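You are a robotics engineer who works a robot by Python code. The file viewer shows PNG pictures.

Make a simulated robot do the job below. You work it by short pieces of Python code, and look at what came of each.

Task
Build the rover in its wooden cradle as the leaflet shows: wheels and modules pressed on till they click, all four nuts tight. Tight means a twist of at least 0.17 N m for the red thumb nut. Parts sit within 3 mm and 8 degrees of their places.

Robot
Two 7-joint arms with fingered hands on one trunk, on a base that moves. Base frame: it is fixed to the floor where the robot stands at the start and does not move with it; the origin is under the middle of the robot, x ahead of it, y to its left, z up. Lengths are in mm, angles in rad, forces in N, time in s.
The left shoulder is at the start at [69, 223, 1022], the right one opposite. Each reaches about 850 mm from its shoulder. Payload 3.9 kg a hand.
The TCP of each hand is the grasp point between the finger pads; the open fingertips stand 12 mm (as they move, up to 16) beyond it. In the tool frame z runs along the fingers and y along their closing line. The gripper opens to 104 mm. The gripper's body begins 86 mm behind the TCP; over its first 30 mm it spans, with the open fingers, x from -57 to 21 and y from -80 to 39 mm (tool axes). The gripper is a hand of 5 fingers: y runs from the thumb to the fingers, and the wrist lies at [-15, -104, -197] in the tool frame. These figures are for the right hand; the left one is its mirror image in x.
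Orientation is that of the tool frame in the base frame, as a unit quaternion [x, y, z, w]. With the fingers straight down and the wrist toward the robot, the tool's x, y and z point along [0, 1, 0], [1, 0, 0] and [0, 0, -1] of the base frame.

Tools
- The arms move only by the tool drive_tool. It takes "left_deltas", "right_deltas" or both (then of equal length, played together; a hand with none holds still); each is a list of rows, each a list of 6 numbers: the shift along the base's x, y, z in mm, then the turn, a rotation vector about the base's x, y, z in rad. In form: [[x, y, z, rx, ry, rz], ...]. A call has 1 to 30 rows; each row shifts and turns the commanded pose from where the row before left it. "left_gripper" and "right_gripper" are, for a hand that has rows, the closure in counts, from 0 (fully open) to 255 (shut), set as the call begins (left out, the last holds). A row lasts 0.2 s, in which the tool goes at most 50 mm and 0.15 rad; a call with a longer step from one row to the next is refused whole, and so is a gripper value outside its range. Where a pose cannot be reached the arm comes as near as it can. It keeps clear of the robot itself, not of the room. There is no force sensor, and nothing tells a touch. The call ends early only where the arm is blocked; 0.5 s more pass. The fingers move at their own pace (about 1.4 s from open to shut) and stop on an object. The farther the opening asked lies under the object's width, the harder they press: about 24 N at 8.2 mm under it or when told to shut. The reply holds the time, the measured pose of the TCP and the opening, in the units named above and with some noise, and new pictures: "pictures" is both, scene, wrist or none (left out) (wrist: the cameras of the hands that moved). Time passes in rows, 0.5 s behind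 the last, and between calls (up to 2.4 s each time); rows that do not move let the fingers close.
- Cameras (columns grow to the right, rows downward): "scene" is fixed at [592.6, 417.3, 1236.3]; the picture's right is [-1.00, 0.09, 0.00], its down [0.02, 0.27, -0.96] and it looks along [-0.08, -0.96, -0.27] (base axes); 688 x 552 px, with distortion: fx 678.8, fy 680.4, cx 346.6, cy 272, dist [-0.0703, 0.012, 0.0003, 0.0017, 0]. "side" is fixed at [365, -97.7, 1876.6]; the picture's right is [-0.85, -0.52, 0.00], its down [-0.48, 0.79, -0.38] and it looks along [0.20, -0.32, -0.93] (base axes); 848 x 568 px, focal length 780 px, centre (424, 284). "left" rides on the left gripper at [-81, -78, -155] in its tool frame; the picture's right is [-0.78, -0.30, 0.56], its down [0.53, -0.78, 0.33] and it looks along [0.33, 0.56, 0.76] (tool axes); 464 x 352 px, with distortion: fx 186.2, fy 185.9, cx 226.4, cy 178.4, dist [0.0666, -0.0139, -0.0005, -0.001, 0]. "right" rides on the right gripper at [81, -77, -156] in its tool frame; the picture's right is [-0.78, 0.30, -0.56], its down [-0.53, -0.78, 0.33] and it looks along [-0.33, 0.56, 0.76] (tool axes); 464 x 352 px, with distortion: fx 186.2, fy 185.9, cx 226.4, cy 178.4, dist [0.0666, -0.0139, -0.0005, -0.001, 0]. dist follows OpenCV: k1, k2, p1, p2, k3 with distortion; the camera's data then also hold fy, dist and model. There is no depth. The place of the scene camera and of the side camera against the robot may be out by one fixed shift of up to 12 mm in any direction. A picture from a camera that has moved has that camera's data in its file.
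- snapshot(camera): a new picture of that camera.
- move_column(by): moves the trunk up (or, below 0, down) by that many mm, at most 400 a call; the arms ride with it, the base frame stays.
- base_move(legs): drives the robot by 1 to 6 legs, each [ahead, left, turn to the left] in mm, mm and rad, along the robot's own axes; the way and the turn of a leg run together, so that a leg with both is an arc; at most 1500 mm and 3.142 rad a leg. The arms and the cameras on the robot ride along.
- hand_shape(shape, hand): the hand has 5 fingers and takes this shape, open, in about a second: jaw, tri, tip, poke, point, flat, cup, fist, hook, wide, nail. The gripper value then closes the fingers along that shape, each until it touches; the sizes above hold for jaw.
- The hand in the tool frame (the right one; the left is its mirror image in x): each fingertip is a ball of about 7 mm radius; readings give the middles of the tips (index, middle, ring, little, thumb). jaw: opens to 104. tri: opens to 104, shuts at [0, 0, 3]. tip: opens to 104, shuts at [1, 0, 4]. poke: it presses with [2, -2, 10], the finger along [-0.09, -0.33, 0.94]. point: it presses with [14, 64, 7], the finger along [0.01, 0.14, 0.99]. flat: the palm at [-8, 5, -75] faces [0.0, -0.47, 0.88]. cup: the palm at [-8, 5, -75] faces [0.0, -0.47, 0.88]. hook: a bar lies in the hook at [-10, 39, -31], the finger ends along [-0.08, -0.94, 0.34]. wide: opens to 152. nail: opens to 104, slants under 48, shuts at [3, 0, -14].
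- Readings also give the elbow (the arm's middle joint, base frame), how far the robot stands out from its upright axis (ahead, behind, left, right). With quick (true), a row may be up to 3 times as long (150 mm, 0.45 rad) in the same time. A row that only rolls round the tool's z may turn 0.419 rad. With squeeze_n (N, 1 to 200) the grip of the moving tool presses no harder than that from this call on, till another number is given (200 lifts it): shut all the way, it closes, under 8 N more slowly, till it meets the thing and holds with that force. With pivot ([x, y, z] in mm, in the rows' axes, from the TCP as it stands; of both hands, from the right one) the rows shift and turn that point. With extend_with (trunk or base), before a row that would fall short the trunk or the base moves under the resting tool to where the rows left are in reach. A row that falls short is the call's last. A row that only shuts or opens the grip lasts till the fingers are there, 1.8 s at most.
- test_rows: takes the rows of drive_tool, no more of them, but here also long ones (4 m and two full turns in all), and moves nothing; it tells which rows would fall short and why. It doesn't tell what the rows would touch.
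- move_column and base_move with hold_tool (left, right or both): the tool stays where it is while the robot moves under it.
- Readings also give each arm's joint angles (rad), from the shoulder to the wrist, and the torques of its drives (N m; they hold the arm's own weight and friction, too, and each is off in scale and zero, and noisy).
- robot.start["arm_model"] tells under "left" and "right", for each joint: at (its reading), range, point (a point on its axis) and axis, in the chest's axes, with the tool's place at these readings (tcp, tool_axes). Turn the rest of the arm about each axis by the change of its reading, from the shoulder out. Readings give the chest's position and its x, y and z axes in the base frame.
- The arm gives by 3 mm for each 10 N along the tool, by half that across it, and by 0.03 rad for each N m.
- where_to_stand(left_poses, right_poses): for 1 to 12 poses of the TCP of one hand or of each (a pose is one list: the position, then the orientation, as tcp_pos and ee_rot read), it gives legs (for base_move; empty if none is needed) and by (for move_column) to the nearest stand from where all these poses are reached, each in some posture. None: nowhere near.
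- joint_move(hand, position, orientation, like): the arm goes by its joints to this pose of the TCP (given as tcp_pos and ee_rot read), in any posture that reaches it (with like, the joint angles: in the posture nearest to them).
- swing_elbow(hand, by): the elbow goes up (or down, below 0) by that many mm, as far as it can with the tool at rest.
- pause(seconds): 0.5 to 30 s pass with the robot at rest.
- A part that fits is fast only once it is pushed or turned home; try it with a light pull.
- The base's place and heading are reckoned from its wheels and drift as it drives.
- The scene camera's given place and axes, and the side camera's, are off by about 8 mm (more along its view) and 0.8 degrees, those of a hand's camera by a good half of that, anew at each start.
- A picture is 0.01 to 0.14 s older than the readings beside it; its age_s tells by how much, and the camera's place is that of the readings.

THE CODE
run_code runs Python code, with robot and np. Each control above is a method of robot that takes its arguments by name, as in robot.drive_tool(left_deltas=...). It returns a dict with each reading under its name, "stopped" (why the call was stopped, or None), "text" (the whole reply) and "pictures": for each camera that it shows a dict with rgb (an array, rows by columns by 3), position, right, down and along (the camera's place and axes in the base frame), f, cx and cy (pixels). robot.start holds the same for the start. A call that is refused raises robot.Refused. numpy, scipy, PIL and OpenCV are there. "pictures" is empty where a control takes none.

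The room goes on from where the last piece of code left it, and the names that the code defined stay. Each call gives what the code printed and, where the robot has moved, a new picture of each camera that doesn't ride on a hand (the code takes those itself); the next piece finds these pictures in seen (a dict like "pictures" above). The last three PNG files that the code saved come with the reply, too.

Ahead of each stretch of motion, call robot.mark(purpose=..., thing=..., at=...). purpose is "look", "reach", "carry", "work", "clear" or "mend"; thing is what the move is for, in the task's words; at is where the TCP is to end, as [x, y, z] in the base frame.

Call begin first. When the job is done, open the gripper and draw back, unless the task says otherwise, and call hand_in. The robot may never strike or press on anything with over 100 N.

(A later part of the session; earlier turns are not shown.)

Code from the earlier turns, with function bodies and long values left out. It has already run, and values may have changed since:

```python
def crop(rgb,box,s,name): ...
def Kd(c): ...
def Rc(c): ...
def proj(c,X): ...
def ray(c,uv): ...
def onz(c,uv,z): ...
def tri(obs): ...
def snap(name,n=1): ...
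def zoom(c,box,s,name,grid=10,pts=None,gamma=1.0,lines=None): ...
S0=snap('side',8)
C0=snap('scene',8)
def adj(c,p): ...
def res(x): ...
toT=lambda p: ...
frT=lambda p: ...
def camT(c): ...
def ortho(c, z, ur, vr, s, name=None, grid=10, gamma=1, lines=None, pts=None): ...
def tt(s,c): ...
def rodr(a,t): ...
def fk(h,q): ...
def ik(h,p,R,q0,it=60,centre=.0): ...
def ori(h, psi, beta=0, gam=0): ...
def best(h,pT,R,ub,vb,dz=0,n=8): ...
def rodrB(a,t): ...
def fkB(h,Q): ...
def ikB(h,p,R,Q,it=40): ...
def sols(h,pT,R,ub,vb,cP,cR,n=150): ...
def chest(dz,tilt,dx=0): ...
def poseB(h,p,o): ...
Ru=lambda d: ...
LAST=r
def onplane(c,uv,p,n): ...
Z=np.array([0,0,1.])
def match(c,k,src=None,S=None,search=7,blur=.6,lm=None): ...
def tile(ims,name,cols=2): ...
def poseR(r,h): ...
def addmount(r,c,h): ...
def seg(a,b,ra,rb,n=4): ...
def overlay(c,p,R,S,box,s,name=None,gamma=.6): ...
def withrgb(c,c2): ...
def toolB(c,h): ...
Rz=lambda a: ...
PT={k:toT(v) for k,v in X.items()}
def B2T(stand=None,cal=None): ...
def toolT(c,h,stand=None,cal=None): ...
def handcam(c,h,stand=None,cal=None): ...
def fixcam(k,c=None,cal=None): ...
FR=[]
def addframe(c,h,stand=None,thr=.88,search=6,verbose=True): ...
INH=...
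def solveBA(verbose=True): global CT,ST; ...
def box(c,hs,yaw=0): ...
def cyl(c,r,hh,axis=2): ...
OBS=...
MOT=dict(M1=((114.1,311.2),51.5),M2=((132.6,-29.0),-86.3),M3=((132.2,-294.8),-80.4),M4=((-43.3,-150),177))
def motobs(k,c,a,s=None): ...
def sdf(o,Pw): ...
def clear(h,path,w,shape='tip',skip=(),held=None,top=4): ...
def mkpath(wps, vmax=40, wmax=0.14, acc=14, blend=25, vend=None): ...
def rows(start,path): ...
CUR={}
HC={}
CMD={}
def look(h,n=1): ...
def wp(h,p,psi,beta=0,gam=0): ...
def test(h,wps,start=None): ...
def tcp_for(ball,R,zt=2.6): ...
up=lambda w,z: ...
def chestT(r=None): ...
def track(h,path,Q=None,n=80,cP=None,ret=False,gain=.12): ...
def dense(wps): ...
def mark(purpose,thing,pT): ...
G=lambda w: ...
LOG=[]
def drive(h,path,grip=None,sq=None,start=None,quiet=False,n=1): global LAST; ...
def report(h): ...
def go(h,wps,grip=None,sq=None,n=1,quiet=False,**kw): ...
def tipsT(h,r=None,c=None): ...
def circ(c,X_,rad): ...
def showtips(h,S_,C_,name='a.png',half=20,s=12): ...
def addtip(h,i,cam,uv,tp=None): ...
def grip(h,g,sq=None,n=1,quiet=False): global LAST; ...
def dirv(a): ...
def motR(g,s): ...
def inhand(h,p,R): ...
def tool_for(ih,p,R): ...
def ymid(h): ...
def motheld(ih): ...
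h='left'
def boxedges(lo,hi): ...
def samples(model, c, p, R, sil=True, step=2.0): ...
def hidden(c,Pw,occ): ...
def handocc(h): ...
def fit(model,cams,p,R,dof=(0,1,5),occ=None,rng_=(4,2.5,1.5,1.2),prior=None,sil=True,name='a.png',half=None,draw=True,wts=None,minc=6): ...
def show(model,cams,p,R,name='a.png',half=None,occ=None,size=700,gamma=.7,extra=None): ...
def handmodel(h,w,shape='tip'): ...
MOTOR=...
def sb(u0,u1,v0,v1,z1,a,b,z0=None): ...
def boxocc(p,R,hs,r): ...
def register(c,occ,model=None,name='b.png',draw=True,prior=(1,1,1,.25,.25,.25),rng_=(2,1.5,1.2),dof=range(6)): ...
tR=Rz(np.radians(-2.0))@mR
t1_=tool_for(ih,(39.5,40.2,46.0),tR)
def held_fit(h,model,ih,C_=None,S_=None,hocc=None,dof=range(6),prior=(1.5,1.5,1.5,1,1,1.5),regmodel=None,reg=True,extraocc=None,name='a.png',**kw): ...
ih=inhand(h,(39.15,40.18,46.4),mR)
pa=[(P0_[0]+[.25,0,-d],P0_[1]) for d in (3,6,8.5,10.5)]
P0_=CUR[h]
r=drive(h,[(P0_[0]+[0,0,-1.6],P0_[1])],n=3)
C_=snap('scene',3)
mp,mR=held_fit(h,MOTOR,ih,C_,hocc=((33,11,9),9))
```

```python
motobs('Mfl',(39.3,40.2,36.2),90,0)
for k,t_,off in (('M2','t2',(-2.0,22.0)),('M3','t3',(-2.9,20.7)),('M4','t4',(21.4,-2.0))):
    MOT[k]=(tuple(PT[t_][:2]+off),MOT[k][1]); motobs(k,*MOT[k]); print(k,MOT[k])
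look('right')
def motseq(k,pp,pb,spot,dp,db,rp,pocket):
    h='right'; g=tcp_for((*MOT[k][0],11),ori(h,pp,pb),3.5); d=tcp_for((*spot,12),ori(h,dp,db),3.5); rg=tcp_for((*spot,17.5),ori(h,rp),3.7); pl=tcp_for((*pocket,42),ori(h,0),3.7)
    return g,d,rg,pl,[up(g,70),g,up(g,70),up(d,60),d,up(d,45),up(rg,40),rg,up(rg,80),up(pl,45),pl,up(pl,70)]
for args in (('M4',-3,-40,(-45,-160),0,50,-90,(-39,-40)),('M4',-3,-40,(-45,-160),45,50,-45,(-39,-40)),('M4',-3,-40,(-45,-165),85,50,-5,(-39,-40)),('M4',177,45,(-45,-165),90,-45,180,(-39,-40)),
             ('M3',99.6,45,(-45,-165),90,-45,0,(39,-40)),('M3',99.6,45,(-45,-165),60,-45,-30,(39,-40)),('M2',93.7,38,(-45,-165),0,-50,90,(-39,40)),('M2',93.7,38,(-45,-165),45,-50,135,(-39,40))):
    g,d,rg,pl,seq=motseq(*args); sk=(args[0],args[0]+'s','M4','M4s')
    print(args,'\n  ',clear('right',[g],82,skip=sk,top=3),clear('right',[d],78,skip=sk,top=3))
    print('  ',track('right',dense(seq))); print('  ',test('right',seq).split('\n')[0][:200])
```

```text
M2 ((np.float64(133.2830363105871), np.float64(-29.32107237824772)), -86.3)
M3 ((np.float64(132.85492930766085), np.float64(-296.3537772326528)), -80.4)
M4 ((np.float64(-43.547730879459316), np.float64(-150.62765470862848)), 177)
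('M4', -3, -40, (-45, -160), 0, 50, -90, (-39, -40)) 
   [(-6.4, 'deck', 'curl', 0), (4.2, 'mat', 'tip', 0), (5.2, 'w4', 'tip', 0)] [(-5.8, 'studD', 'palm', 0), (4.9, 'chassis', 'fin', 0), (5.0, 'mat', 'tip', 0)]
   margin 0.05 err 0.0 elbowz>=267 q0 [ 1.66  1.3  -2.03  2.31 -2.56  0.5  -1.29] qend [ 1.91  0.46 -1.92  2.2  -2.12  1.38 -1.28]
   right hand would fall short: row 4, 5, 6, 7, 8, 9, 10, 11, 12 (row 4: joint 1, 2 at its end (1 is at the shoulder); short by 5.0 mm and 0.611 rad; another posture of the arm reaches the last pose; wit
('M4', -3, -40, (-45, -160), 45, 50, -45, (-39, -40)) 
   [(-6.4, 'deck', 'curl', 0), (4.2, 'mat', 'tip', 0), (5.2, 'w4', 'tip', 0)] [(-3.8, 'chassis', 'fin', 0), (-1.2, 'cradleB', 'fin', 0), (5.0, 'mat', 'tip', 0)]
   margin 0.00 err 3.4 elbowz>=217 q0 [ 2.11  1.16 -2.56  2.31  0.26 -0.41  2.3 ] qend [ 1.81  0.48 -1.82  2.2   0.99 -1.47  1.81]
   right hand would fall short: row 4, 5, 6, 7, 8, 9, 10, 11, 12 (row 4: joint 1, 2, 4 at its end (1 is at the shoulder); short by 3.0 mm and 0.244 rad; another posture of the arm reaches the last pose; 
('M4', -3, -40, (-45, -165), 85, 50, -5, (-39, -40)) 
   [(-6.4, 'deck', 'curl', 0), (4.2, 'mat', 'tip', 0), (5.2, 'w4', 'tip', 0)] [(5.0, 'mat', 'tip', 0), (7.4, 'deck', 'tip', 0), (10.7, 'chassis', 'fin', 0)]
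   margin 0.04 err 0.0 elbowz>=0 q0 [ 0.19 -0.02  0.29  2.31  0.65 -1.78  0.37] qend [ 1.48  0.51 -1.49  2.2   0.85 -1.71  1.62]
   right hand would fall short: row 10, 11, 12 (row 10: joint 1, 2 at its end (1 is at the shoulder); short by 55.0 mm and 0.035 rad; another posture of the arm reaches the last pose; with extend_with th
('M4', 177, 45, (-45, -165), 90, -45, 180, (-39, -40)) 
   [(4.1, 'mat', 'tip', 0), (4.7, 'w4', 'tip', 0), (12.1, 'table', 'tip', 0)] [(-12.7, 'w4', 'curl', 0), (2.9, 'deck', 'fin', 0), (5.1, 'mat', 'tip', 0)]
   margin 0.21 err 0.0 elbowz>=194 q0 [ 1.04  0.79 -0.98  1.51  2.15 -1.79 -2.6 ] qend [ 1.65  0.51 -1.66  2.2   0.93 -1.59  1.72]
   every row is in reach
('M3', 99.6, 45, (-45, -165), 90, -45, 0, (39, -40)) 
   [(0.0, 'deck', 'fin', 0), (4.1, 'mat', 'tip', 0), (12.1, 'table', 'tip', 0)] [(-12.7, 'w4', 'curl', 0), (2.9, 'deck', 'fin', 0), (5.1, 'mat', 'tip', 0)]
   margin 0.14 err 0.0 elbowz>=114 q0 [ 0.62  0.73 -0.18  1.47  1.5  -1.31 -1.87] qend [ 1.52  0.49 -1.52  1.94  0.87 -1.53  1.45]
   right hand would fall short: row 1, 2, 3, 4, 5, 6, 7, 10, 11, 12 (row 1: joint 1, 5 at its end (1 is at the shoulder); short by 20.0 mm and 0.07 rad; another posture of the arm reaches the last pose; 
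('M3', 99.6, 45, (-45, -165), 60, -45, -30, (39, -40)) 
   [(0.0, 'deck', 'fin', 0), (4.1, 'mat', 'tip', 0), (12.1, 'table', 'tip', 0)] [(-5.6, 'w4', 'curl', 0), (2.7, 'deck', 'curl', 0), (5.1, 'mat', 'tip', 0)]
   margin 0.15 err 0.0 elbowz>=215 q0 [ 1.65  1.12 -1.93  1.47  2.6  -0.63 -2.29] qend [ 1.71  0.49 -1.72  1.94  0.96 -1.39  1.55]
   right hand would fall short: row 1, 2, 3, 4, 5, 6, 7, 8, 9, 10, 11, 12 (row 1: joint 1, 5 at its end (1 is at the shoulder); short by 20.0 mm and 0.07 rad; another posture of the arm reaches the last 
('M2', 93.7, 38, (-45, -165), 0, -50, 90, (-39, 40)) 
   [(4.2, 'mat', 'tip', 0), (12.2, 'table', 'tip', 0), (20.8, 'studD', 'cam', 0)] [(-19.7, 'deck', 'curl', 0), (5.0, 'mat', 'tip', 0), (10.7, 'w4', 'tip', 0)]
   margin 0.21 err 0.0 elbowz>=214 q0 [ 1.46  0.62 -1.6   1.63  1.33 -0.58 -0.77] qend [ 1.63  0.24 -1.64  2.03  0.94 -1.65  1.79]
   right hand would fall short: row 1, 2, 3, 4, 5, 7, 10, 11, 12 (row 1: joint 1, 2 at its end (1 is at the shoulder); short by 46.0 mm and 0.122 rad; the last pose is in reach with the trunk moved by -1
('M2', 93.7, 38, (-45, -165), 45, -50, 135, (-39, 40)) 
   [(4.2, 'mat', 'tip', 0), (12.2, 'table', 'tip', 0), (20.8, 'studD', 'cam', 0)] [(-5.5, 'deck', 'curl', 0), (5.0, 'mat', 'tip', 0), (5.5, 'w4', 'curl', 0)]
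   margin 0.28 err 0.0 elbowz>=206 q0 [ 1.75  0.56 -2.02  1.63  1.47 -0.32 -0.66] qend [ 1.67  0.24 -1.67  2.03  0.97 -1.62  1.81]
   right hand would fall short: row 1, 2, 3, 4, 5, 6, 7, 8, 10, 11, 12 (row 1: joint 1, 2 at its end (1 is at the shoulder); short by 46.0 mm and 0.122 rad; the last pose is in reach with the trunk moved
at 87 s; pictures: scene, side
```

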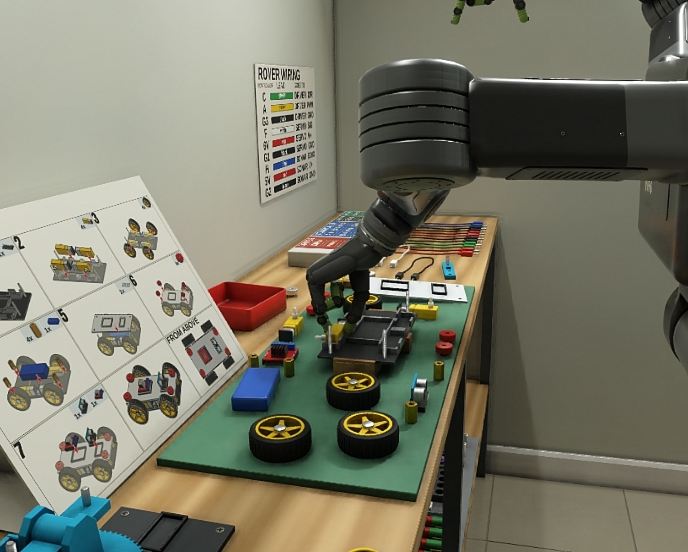

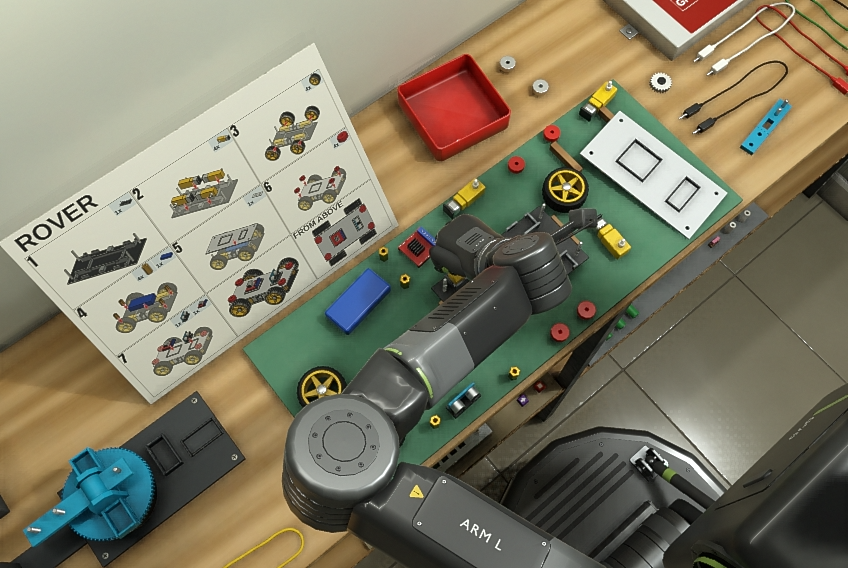

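```python
dcs=np.array([PT[k] for k in ('dc1','dc2','dc3','dc4')]); dcen=dcs.mean(0); dx=(dcs[0]+dcs[1]-dcs[2]-dcs[3]); dx/=np.linalg.norm(dx); dy=np.cross(Z,dx); dy/=np.linalg.norm(dy); DR=np.c_[dx,dy,np.cross(dx,dy)]
print(dcen,dx)
OBS['deck']=('b',dcen-DR[:,2]*1.5,np.array([100,49.5,1.5]),DR); OBS['deckf']=('b',dcen+DR@[-8,0,2.5],np.array([60,27,2.5]),DR)
def cl1(h,w,wd,skip,held=None):
    c=clear(h,[w],wd,skip=skip,top=4,held=held); c=[x for x in c if not (x[1] in('mat','table') and x[2] in('tip','held'))]; return c[0]
for k,pp in (('M4',-3),('M4',177),('M3',99.6),('M3',-80.4),('M2',93.7),('M2',-86.3)):
    print(k,pp,[(b,)+cl1('right',tcp_for((*MOT[k][0],12),ori('right',pp,b),3.5),80,(k,k+'s'))[:3] for b in (-45,-35,-25,25,35,45,55) if (b>0)==(pp>90)])
sk=('M4','M4s')
for db in (-55,-50,-45,45,55,60):
  for dp in (-90,-45,0,30,60,90,120,150,180):
    best_=max((cl1('right',tcp_for((u,v,13),ori('right',dp,db),3.5),76,sk)[0],u,v) for u,v in [(u,v) for u in range(-100,-10,15) for v in range(-190,-100,15)]+[(u,v) for u in (80,90,100) for v in (-70,-40,-10)])
    print('(%d,%d):%s'%(db,dp,best_),end=' ')
  print()
```

```text
[ -10.6  -271.8    13.52] [0.98 0.16 0.08]
M4 -3 [(-45, 0.7, 'deck', 'curl'), (-35, 6.2, 'w4', 'tip'), (-25, 6.2, 'w4', 'tip')]
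M4 177 [(25, 5.6, 'w4', 'tip'), (35, 5.6, 'w4', 'tip'), (45, 5.7, 'w4', 'tip'), (55, 5.7, 'w4', 'tip')]
M3 99.6 [(25, 18.5, 'deck', 'fin'), (35, 12.6, 'deck', 'fin'), (45, 6.7, 'deck', 'fin'), (55, 0.1, 'deck', 'fin')]
M3 -80.4 [(-45, -2.5, 'deck', 'curl'), (-35, 6.3, 'deck', 'curl'), (-25, 13.6, 'deck', 'curl')]
M2 93.7 [(25, 25.3, 'drv', 'tip'), (35, 25.2, 'drv', 'fin'), (45, 12.0, 'studD', 'cam'), (55, 0.2, 'studC', 'palm')]
M2 -86.3 [(-45, -5.1, 'chassis', 'curl'), (-35, 5.4, 'chassis', 'curl'), (-25, 16.3, 'chassis', 'curl')]
(-55,-90):(32.0, -100, -145) (-55,-45):(5.9, -100, -115) (-55,0):(2.2, -40, -115) (-55,30):(2.2, -70, -145) (-55,60):(2.2, -85, -160) (-55,90):(0.4, -100, -145) (-55,120):(-1.5, -100, -190) (-55,150):(-7.7, -100, -145) (-55,180):(2.4, -100, -160) 
(-50,-90):(32.0, -100, -145) (-50,-45):(36.7, -100, -130) (-50,0):(17.2, -100, -130) (-50,30):(15.4, -100, -145) (-50,60):(18.3, -100, -160) (-50,90):(8.3, -100, -160) (-50,120):(-1.4, -100, -190) (-50,150):(-5.2, -100, -145) (-50,180):(11.6, -100, -160) 
(-45,-90):(32.0, -100, -145) (-45,-45):(38.1, -100, -130) (-45,0):(23.3, -100, -130) (-45,30):(17.3, -100, -145) (-45,60):(23.0, -100, -160) (-45,90):(17.4, -100, -160) (-45,120):(2.3, -100, -175) (-45,150):(-2.1, -100, -130) (-45,180):(15.1, -100, -160) 
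(45,-90):(16.5, -100, -160) (45,-45):(17.0, -100, -175) (45,0):(31.7, -100, -190) (45,30):(29.7, -100, -175) (45,60):(26.1, -100, -160) (45,90):(32.4, -100, -145) (45,120):(38.8, -100, -145) (45,150):(45.8, -100, -130) (45,180):(37.4, -100, -160) 
(55,-90):(10.3, -100, -175) (55,-45):(-0.8, 90, -70) (55,0):(23.3, -100, -190) (55,30):(28.8, -100, -175) (55,60):(26.1, -100, -160) (55,90):(32.4, -100, -145) (55,120):(36.4, -100, -145) (55,150):(24.9, -100, -160) (55,180):(21.2, -100, -175) 
(60,-90):(2.0, -85, -175) (60,-45):(-7.8, 90, -70) (60,0):(18.3, -100, -190) (60,30):(28.8, -100, -190) (60,60):(26.1, -100, -160) (60,90):(32.4, -100, -145) (60,120):(35.3, -100, -145) (60,150):(10.0, -40, -160) (60,180):(10.0, -100, -190)
at 87 s; pictures: none, as the robot has not moved
```

```python
for args in (('M4',177,45,(-85,-150),0,-45,90,(-39,-40)),('M4',177,45,(-85,-155),30,-45,120,(-39,-40)),('M4',177,45,(-85,-160),60,-45,150,(-39,-40)),('M4',-3,-38,(-50,-165),70,50,-20,(-39,-40)),
             ('M3',99.6,44,(-90,-160),90,-45,0,(39,-40)),('M3',99.6,44,(-85,-160),60,-45,-30,(39,-40)),('M3',99.6,44,(-85,-150),0,-45,90,(-39,40)),('M2',93.7,43,(-85,-150),0,-47,90,(-39,40)),('M2',93.7,43,(-90,-160),90,-47,0,(39,-40))):
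    g,d,rg,pl,seq=motseq(*args); sk=(args[0],args[0]+'s','M4','M4s')
    print(args,cl1('right',g,80,sk),cl1('right',d,76,sk))
    print('  ',track('right',dense(seq),n=150)); 
    if args[0]=='M4': print('  ',test('right',seq).split('\n')[0][:200])
```

```text
('M4', 177, 45, (-85, -150), 0, -45, 90, (-39, -40)) (5.7, 'w4', 'tip', 0) (7.7, 'deck', 'curl', 0)
   margin 0.14 err 0.0 elbowz>=270 q0 [ 1.96  0.68 -2.46  1.51 -0.21  1.37 -0.06] qend [ 1.61  0.51 -1.62  2.2   0.91 -1.62  1.7 ]
   every row is in reach
('M4', 177, 45, (-85, -155), 30, -45, 120, (-39, -40)) (5.7, 'w4', 'tip', 0) (10.8, 'deck', 'curl', 0)
   margin 0.22 err 0.0 elbowz>=195 q0 [ 1.12  0.82 -1.12  1.51  2.22 -1.74 -2.64] qend [ 1.56  0.51 -1.57  2.2   0.89 -1.66  1.67]
   every row is in reach
('M4', 177, 45, (-85, -160), 60, -45, 150, (-39, -40)) (5.7, 'w4', 'tip', 0) (16.5, 'chassis', 'tip', 0)
   margin 0.23 err 0.0 elbowz>=194 q0 [ 1.07  0.81 -1.04  1.51  2.18 -1.77 -2.62] qend [ 1.61  0.51 -1.62  2.2   0.91 -1.62  1.7 ]
   every row is in reach
('M4', -3, -38, (-50, -165), 70, 50, -20, (-39, -40)) (6.2, 'w4', 'tip', 0) (8.5, 'chassis', 'fin', 0)
   margin 0.00 err 9.9 elbowz>=-2 q0 [ 0.24 -0.15  0.35  2.32  0.53 -1.88  0.24] qend [ 0.41 -0.38 -0.39  2.2  -0.51 -2.01  0.08]
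   right hand would fall short: row 4, 5, 8, 10, 11, 12 (row 4: joint 4 at its end (1 is at the shoulder); short by 3.0 mm and 0.279 rad; another posture of the arm reaches the last pose; with extend_wit
('M3', 99.6, 44, (-90, -160), 90, -45, 0, (39, -40)) (6.5, 'deck', 'fin', 0) (12.2, 'w4', 'palm', 0)
   margin 0.00 err 4.1 elbowz>=65 q0 [ 0.76  0.11  0.55  1.46  0.74 -1.94 -2.15] qend [ 1.52  0.49 -1.51  1.94  0.87 -1.53  1.45]
('M3', 99.6, 44, (-85, -160), 60, -45, -30, (39, -40)) (6.5, 'deck', 'fin', 0) (16.5, 'chassis', 'tip', 0)
   margin 0.07 err 0.0 elbowz>=233 q0 [ 1.87  1.05 -2.25  1.46  2.86 -0.6  -2.45] qend [ 1.73  0.48 -1.76  1.94  0.98 -1.37  1.57]
('M3', 99.6, 44, (-85, -150), 0, -45, 90, (-39, 40)) (6.5, 'deck', 'fin', 0) (7.7, 'deck', 'curl', 0)
   margin 0.14 err 0.0 elbowz>=66 q0 [ 0.66  0.32  0.3   1.46  1.03 -1.75 -1.99] qend [ 1.61  0.24 -1.61  2.03  0.92 -1.67  1.77]
('M2', 93.7, 43, (-85, -150), 0, -47, 90, (-39, 40)) (13.2, 'studD', 'cam', 0) (5.8, 'deck', 'curl', 0)
   margin 0.15 err 0.0 elbowz>=91 q0 [ 0.78  0.35 -0.64  1.69  0.9  -1.13 -1.14] qend [ 1.61  0.24 -1.61  2.03  0.93 -1.67  1.77]
('M2', 93.7, 43, (-90, -160), 90, -47, 0, (39, -40)) (13.2, 'studD', 'cam', 0) (8.5, 'w4', 'palm', 0)
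   margin 0.00 err 4.1 elbowz>=44 q0 [ 0.59 -0.2  -0.03  1.69  0.48 -1.54 -1.64] qend [ 1.52  0.49 -1.51  1.94  0.87 -1.53  1.45]
at 92 s; pictures: scene, side
```

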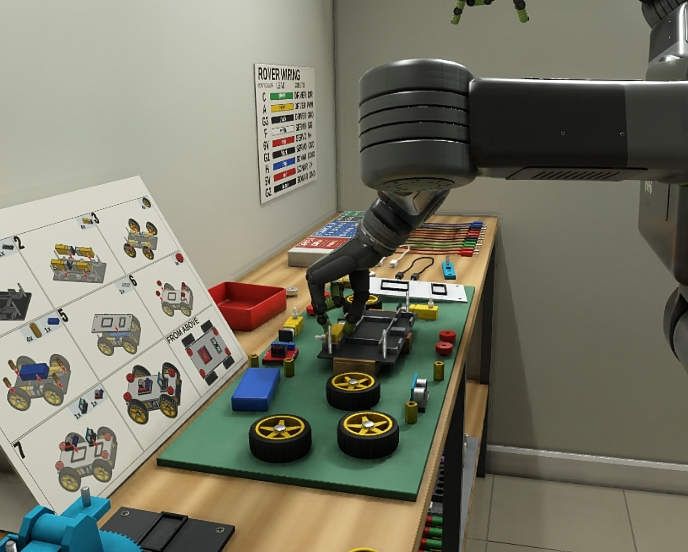

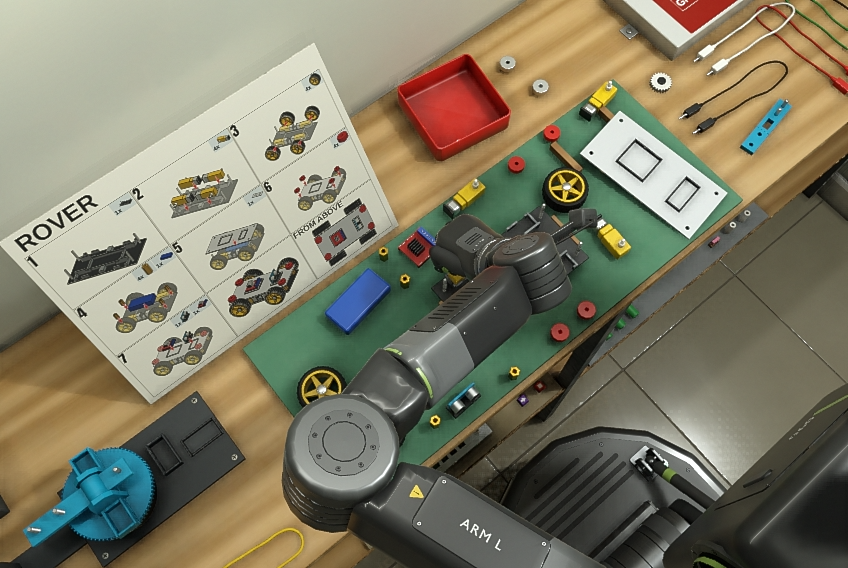

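```python
def drive2(pL,pR,gL=None,gR=None,sq=None,n=2):
    global LAST
    rl,rr=rows(CUR['left'],pL),rows(CUR['right'],pR); N=max(len(rl),len(rr)); rl+=[[0.]*6]*(N-len(rl)); rr+=[[0.]*6]*(N-len(rr))
    k=int(np.ceil(N/30)); m=int(np.ceil(N/k))
    for i in range(k):
        kw=dict(left_deltas=rl[i*m:(i+1)*m],right_deltas=rr[i*m:(i+1)*m])
        if i==0:
            if gL is not None: kw['left_gripper']=int(gL)
            if gR is not None: kw['right_gripper']=int(gR)
            if sq is not None: kw['squeeze_n']=sq
        r=robot.drive_tool(**kw); LAST=r
        if r['stopped']: print('STOPPED',r['stopped']); break
    for h_,pp in (('left',pL),('right',pR)): look(h_,n); addmount(r,HC[h_],h_); CMD[h_]=pp[-1]; report(h_)
    return r
PARKL=wp('left',(-225,450,120),0)
w0=up(CUR['left'],1.5)
sl=[up(w0,60),(np.array([-40,200,150.]),PARKL[1]),PARKL]
pL=[w0,w0]+mkpath([w0]+sl); print(test('left',sl).split('\n')[0]); print(clear('left',pL[2:],30,skip=('Mfl',)))
g,d,rg,pl,seq=motseq('M4',177,45,(-85,-155),30,-45,120,(-39,-40))
pR=mkpath([CUR['right'],up(g,70)]); print(len(pL),len(pR),clear('right',pR,100))
r=grip('left',G(28))
mark('reach','motor',g[0])
pL=mkpath([CUR['left']]+sl)
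r=drive2(pL,pR,gR=G(80),n=3); h='right'
S_=snap('side',4); C_=snap('scene',4); addframe(HC[h],h); showtips(h,S_,C_,'a.png'); zoom(HC[h],(0,0,464,352),3,'b.png',grid=0)
```

```text
left hand would fall short: row 3 (row 3: joint 4 at its end (1 is at the shoulder); short by 213.0 mm and 0.0 rad; another posture of the arm reaches the last pose; with extend_with the robot looks for a place from which the rows are in reach)
[(13.3, 'hwA', 'tip', 0), (15.3, 'Mfls', 'tip', 0), (16.3, 'chassis', 'tip', 0), (21.3, 'cradleB', 'tip', 0)]
19 25 [(45.8, 'M4s', 'tip', 24), (48.2, 'w4', 'tip', 24), (59.5, 'M4', 'tip', 24), (62.6, 'studC', 'tip', 24)]
left t 95.4 at [37.9 43.4 44.5] err [-0.    0.11  0.92] [0.   0.06 0.03] w 32.0 idx [ 0.  21.1  3.9] th [  0.7 -25.    3.1] q [ 1.66  0.42 -1.9   1.9  -2.31  1.26 -1.45]
left t 98.2 at [-97.7 280.7 140.6] err [ 127.33 -169.31   20.6 ] [-0.16  0.2  -0.03] w 29.3 idx [ 0.  21.1  3.9] th [ -0.1 -22.7   2.6] q [ 1.94  1.44 -1.86  2.51 -2.09  1.26 -1.99]
right t 98.2 at [ -92.9 -281.8  324.6] err [ -49.26 -128.74  241.09] [  1.03  40.14 -97.03] w 80.3 idx [-0.2 46.9  4.5] th [  0.2 -47.8   2.9] q [ 0.44  1.25  0.37  2.12  2.03 -1.39 -0.54]
right 21 {'dh1': [1.1, -1.2], 'dh3': [2.7, -1.8], 'dh4': [2.4, -0.9], 'dh2': [1.4, -1.5], 'm2': [-0.3, 0.9], 'm3': [2.0, -1.1], 'bl0': [0.8, -0.2], 'bl1': [0.7, -0.4], 'lf0': [0.0, -0.3], 'lf1': [0.1, -0.3], 'lf2': [0.2, -0.5], 'lf3': [0.1, -0.3], 'lf4': [0.3, -0.4], 'lf5': [0.3, -0.4], 'lf6': [0.1, -0.2], 'lf7': [0.3, -0.3], 'lf8': [0.4, -0.3], 'lf9': [0.0, -0.7], 'lf10': [0.2, -0.7], 'lf11': [-0.0, -0.3], 'gear': [1.3, -1.7]}
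[759.9  78.2] [819.9  73.9] [447.8 105.6] [470.  123.1] [237.5 177.4] [211.2 256.3]
at 98 s; pictures: scene, side, a.png, b.png
```

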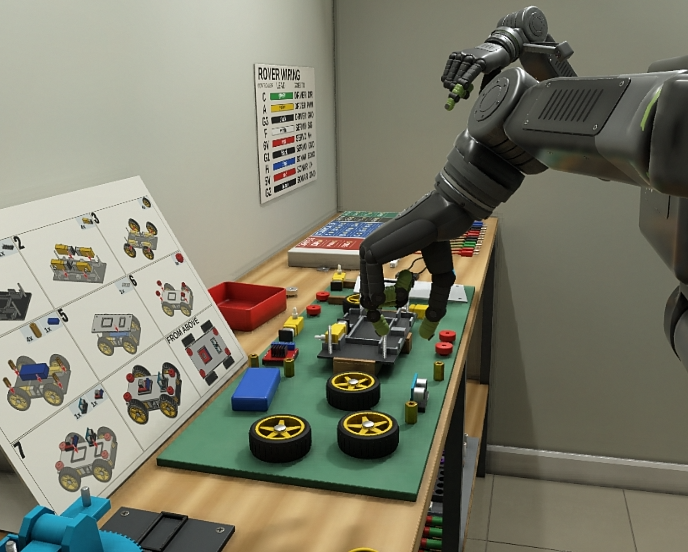

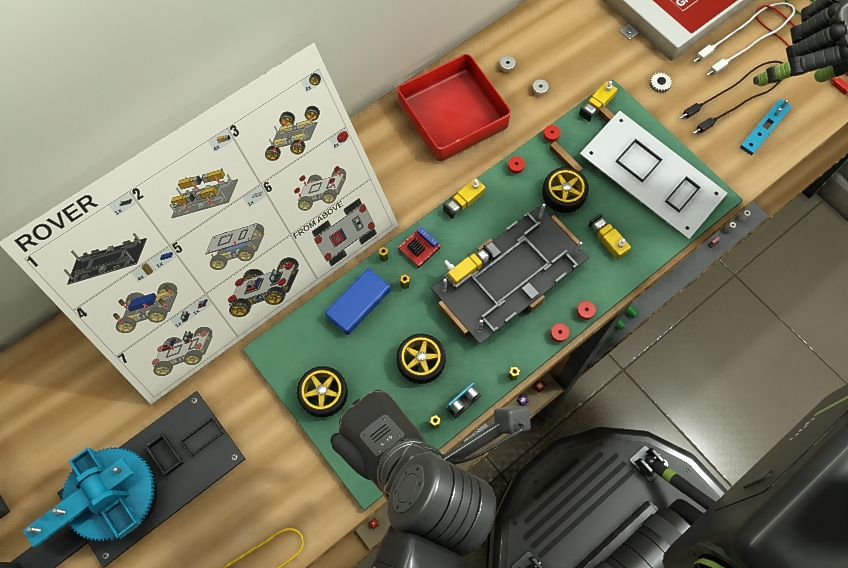

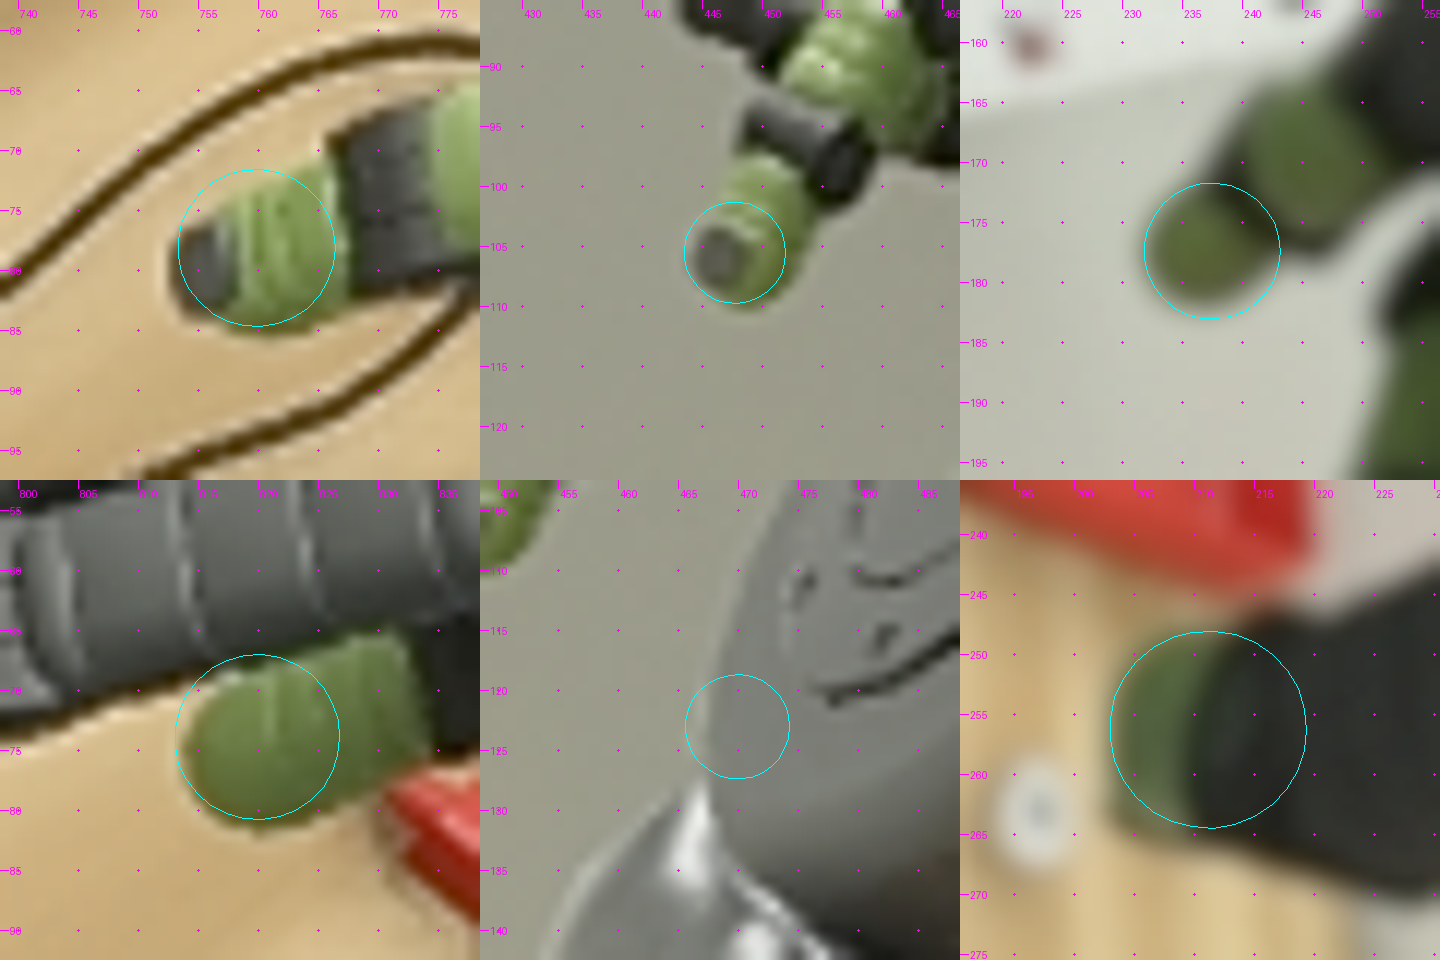

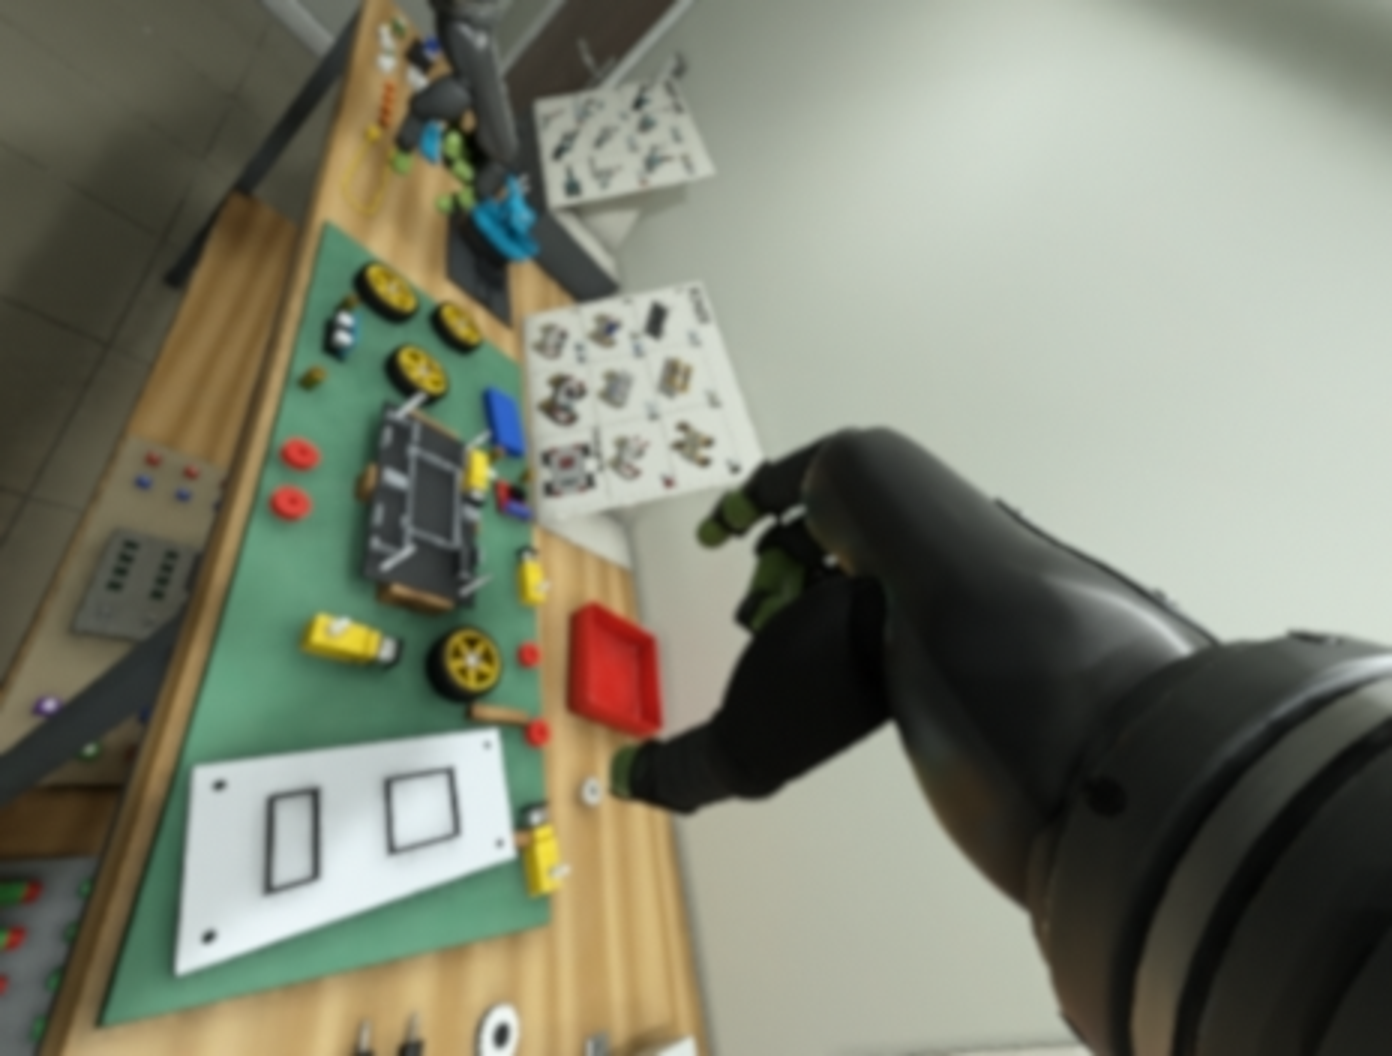

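```python
FR[-1][3].pop('m2',None)
addtip(h,0,'S',(760.4,79.0)); addtip(h,0,'C',(448.5,106.2)); addtip(h,4,'S',(820.3,74.8)); addtip(h,0,'H',(237.0,177.3))
INH[:]=[x for i,x in enumerate(INH) if i not in (0,2)]
solveBA(); look('left'); look('right')
def cmdpose(h):
    r=robot.test_rows(**{h+'_deltas':[[0,0,0,0,0,0]]}); k=[x for x in r if 'fingertips' in x][0]; A,b=B2T(); ft=np.array(r[k],float)@A.T+b
    return (ft-(CUR[h][0]+np.array(LAST[h+'_fingertips'])@CUR[h][1].T)).mean(0)
print(cmdpose('left'),cmdpose('right'))
def ok(h,wps,start=None):
    t=test(h,wps,start).split('\n')[0]
    if not t.startswith('every'): print(t[:300]); return False
    return True
for P_ in (wp('left',(-225,470,120),0),wp('left',(-225,470,100),-30),wp('left',(-230,500,100),30)):
    sl=[(np.array([-75,400,125.]),CUR['left'][1]),(np.array([-130,470,120.]),P_[1]),P_]; print(ok('left',sl))
```

```text
S rms 0.13
C rms 0.21
left st0 7 mean [ 0.25 -0.02] rms 0.22
left st0 13 mean [-0.07  0.02] rms 0.12
right st0 21 mean [-0.19 -0.23] rms 0.3
right st0 21 mean [0.15 0.12] rms 0.23
left st1 15 mean [-0.14  0.06] rms 0.19
right st1 11 mean [0.39 0.07] rms 0.38
left st1 9 mean [0.14 0.1 ] rms 0.17
left st1 5 mean [-0.16 -0.43] rms 0.39
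left st1 5 mean [ 0.19 -0.14] rms 0.27
left st1 10 mean [-0.02  0.36] rms 0.52
right st1 20 mean [-0.14  0.08] rms 0.2
tip right C [-0.09  0.43]
tip right C [ 0.48 -0.32]
tip left C [ 0.22 -0.56]
tip left C [-0.05  0.52]
tip left C [0.4 0.1]
tip left C [ 0.07 -0.07]
tip right S [-1.01  0.02]
tip right S [-0.04  0.15]
tip left S [-0.02  0.07]
tip left C [-0.26  0.42]
tip left C [0.52 0.42]
tip left C [ 0.1  -0.86]
tip right S [ 0.22 -0.01]
tip right C [-0.16  0.11]
tip right S [ 0.24 -0.07]
inhand left [-0.37 -0.73]
inhand right [ 0.26 -0.35]
inhand left [-0.5  -0.52]
inhand right [0.48 0.34]
S [ 6.7704 -0.2586 -5.6294 -0.002   0.0051 -0.0004]
C [ 1.1393 -5.1352 -3.8559 -0.0019 -0.0005 -0.0001]
left [ 3.7755  2.4259 -3.5345  0.0137 -0.0007 -0.      0.1316 -0.1775  0.3965]
right [ 4.2479 -7.7188 -4.5064 -0.0035 -0.0012 -0.0013 -0.3134 -1.0612  0.0541]
z [-6.2988]
st0 [ 7.2334 -2.0544  0.001 ]
st1 [ 7.6777 -2.6383 -0.0014]
{'sAt': [36.8, 88.0, 64.2], 'sDt': [-36.9, -88.1, 64.2], 'm1': [150.7, 349.8, -0.2], 'm3': [-121.8, -349.4, 0.2], 'w1': [30.5, 300.6, 25.6], 'w4': [49.4, -150.9, 25.7]}
[ 1.63 -0.39  0.31] [-0.48  2.05 -0.36]
left hand would fall short: row 3 (row 3: joint 7 at its end (1 is at the shoulder); short by 9.0 mm and 0.0 rad; another posture of the arm reaches the last pose; with extend_with the robot looks for a place from which the rows are in reach)
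False
left hand would fall short: row 2, 3 (row 2: joint 7 at its end (1 is at the shoulder); short by 50.0 mm and 0.297 rad; another posture of the arm reaches the last pose; with extend_with the robot looks for a place from which the rows are in reach)
False
True
at 98 s; pictures: scene, side
```

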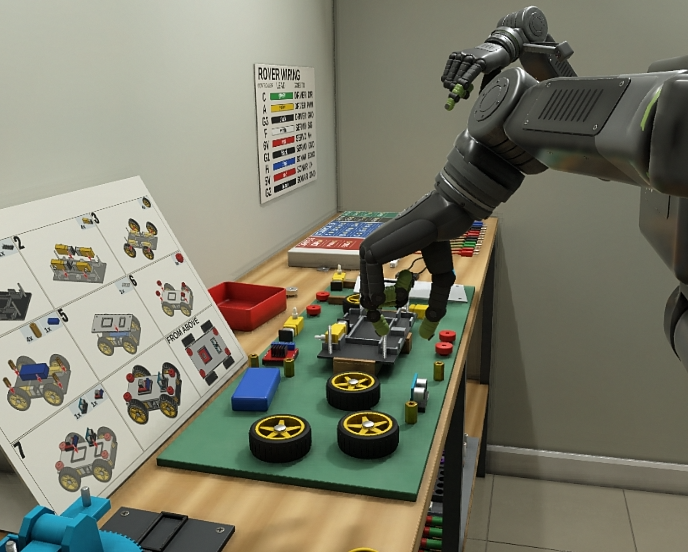

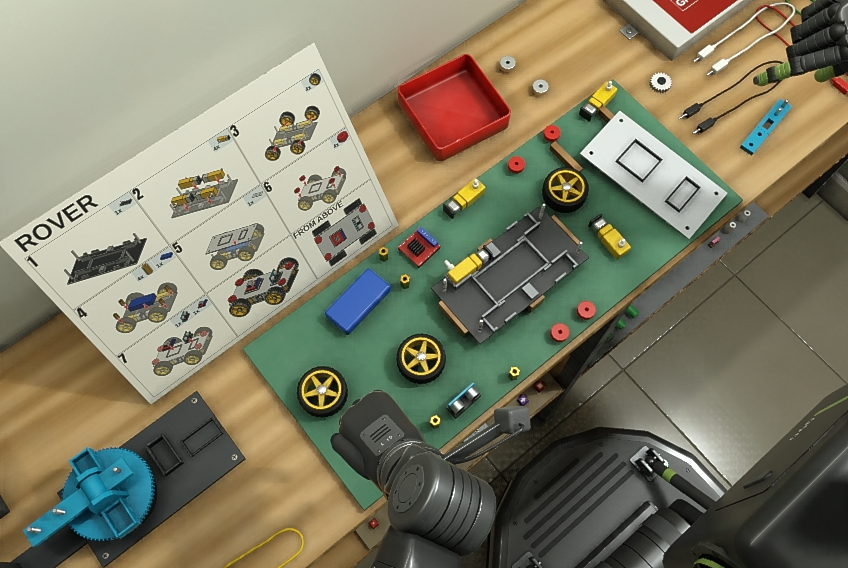

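```python
PARKL=P_
def updmot():
    for k,t_,off in (('M2','t2',(-2.0,22.0)),('M3','t3',(-2.9,20.7)),('M4','t4',(21.4,-2.0))):
        if k in OBS: MOT[k]=(tuple(PT[t_][:2]+off),MOT[k][1]); motobs(k,*MOT[k])
updmot()
g,d,rg,pl,seq=motseq('M4',177,45,(-85,-155),30,-45,120,(-39,-40))
if ok('left',sl) and ok('right',seq):
    r=drive2(mkpath([CUR['left']]+sl),mkpath([CUR['right'],up(g,45)]),n=3); h='right'
    S_=snap('side',4); C_=snap('scene',4); addframe(HC[h],h); showtips(h,S_,C_,'a.png'); zoom(HC[h],(0,0,464,352),3,'b.png',grid=0)
    mp,mR=fit(MOTOR,[fixcam('S',S0),fixcam('C',C0)],(*MOT['M4'][0],9.2),motR(dirv(177),Z),name='c.png',rng_=(1.5,1.2,1.2),sil=False,wts=(1,.3))
```

```text
left t 102.4 at [-228.1  499.5   99.8] err [ 1.92 -0.55 -0.19] [ 0.19 -0.07  0.1 ] w 29.3 idx [ 0.  21.1  3.9] th [ -0.1 -22.7   2.6] q [ 1.9   2.32 -1.81  2.44 -2.12  1.2  -2.44]
right t 102.4 at [ -44.7 -151.8   60.5] err [-1.1   1.27  2.07] [-0.43  0.   -0.3 ] w 80.3 idx [-0.2 46.9  4.5] th [  0.2 -47.8   2.9] q [ 0.87  0.7  -0.76  1.49  2.   -1.88 -2.57]
right 1 {'dh4': [-1.4, 1.1]}
[638.5 248.4] [594. 197.] [446.7 286.4] [389.6 281.5] [237.5 177.6] [211.4 256.4] 
fit [ -43.28 -151.42    9.2 ] shift [ 0.19 -0.78  0.  ] rot [ 0.    0.   -0.27] n [260, 236] med 0.46
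at 102 s; pictures: scene, side, a.png, b.png, c.png
```

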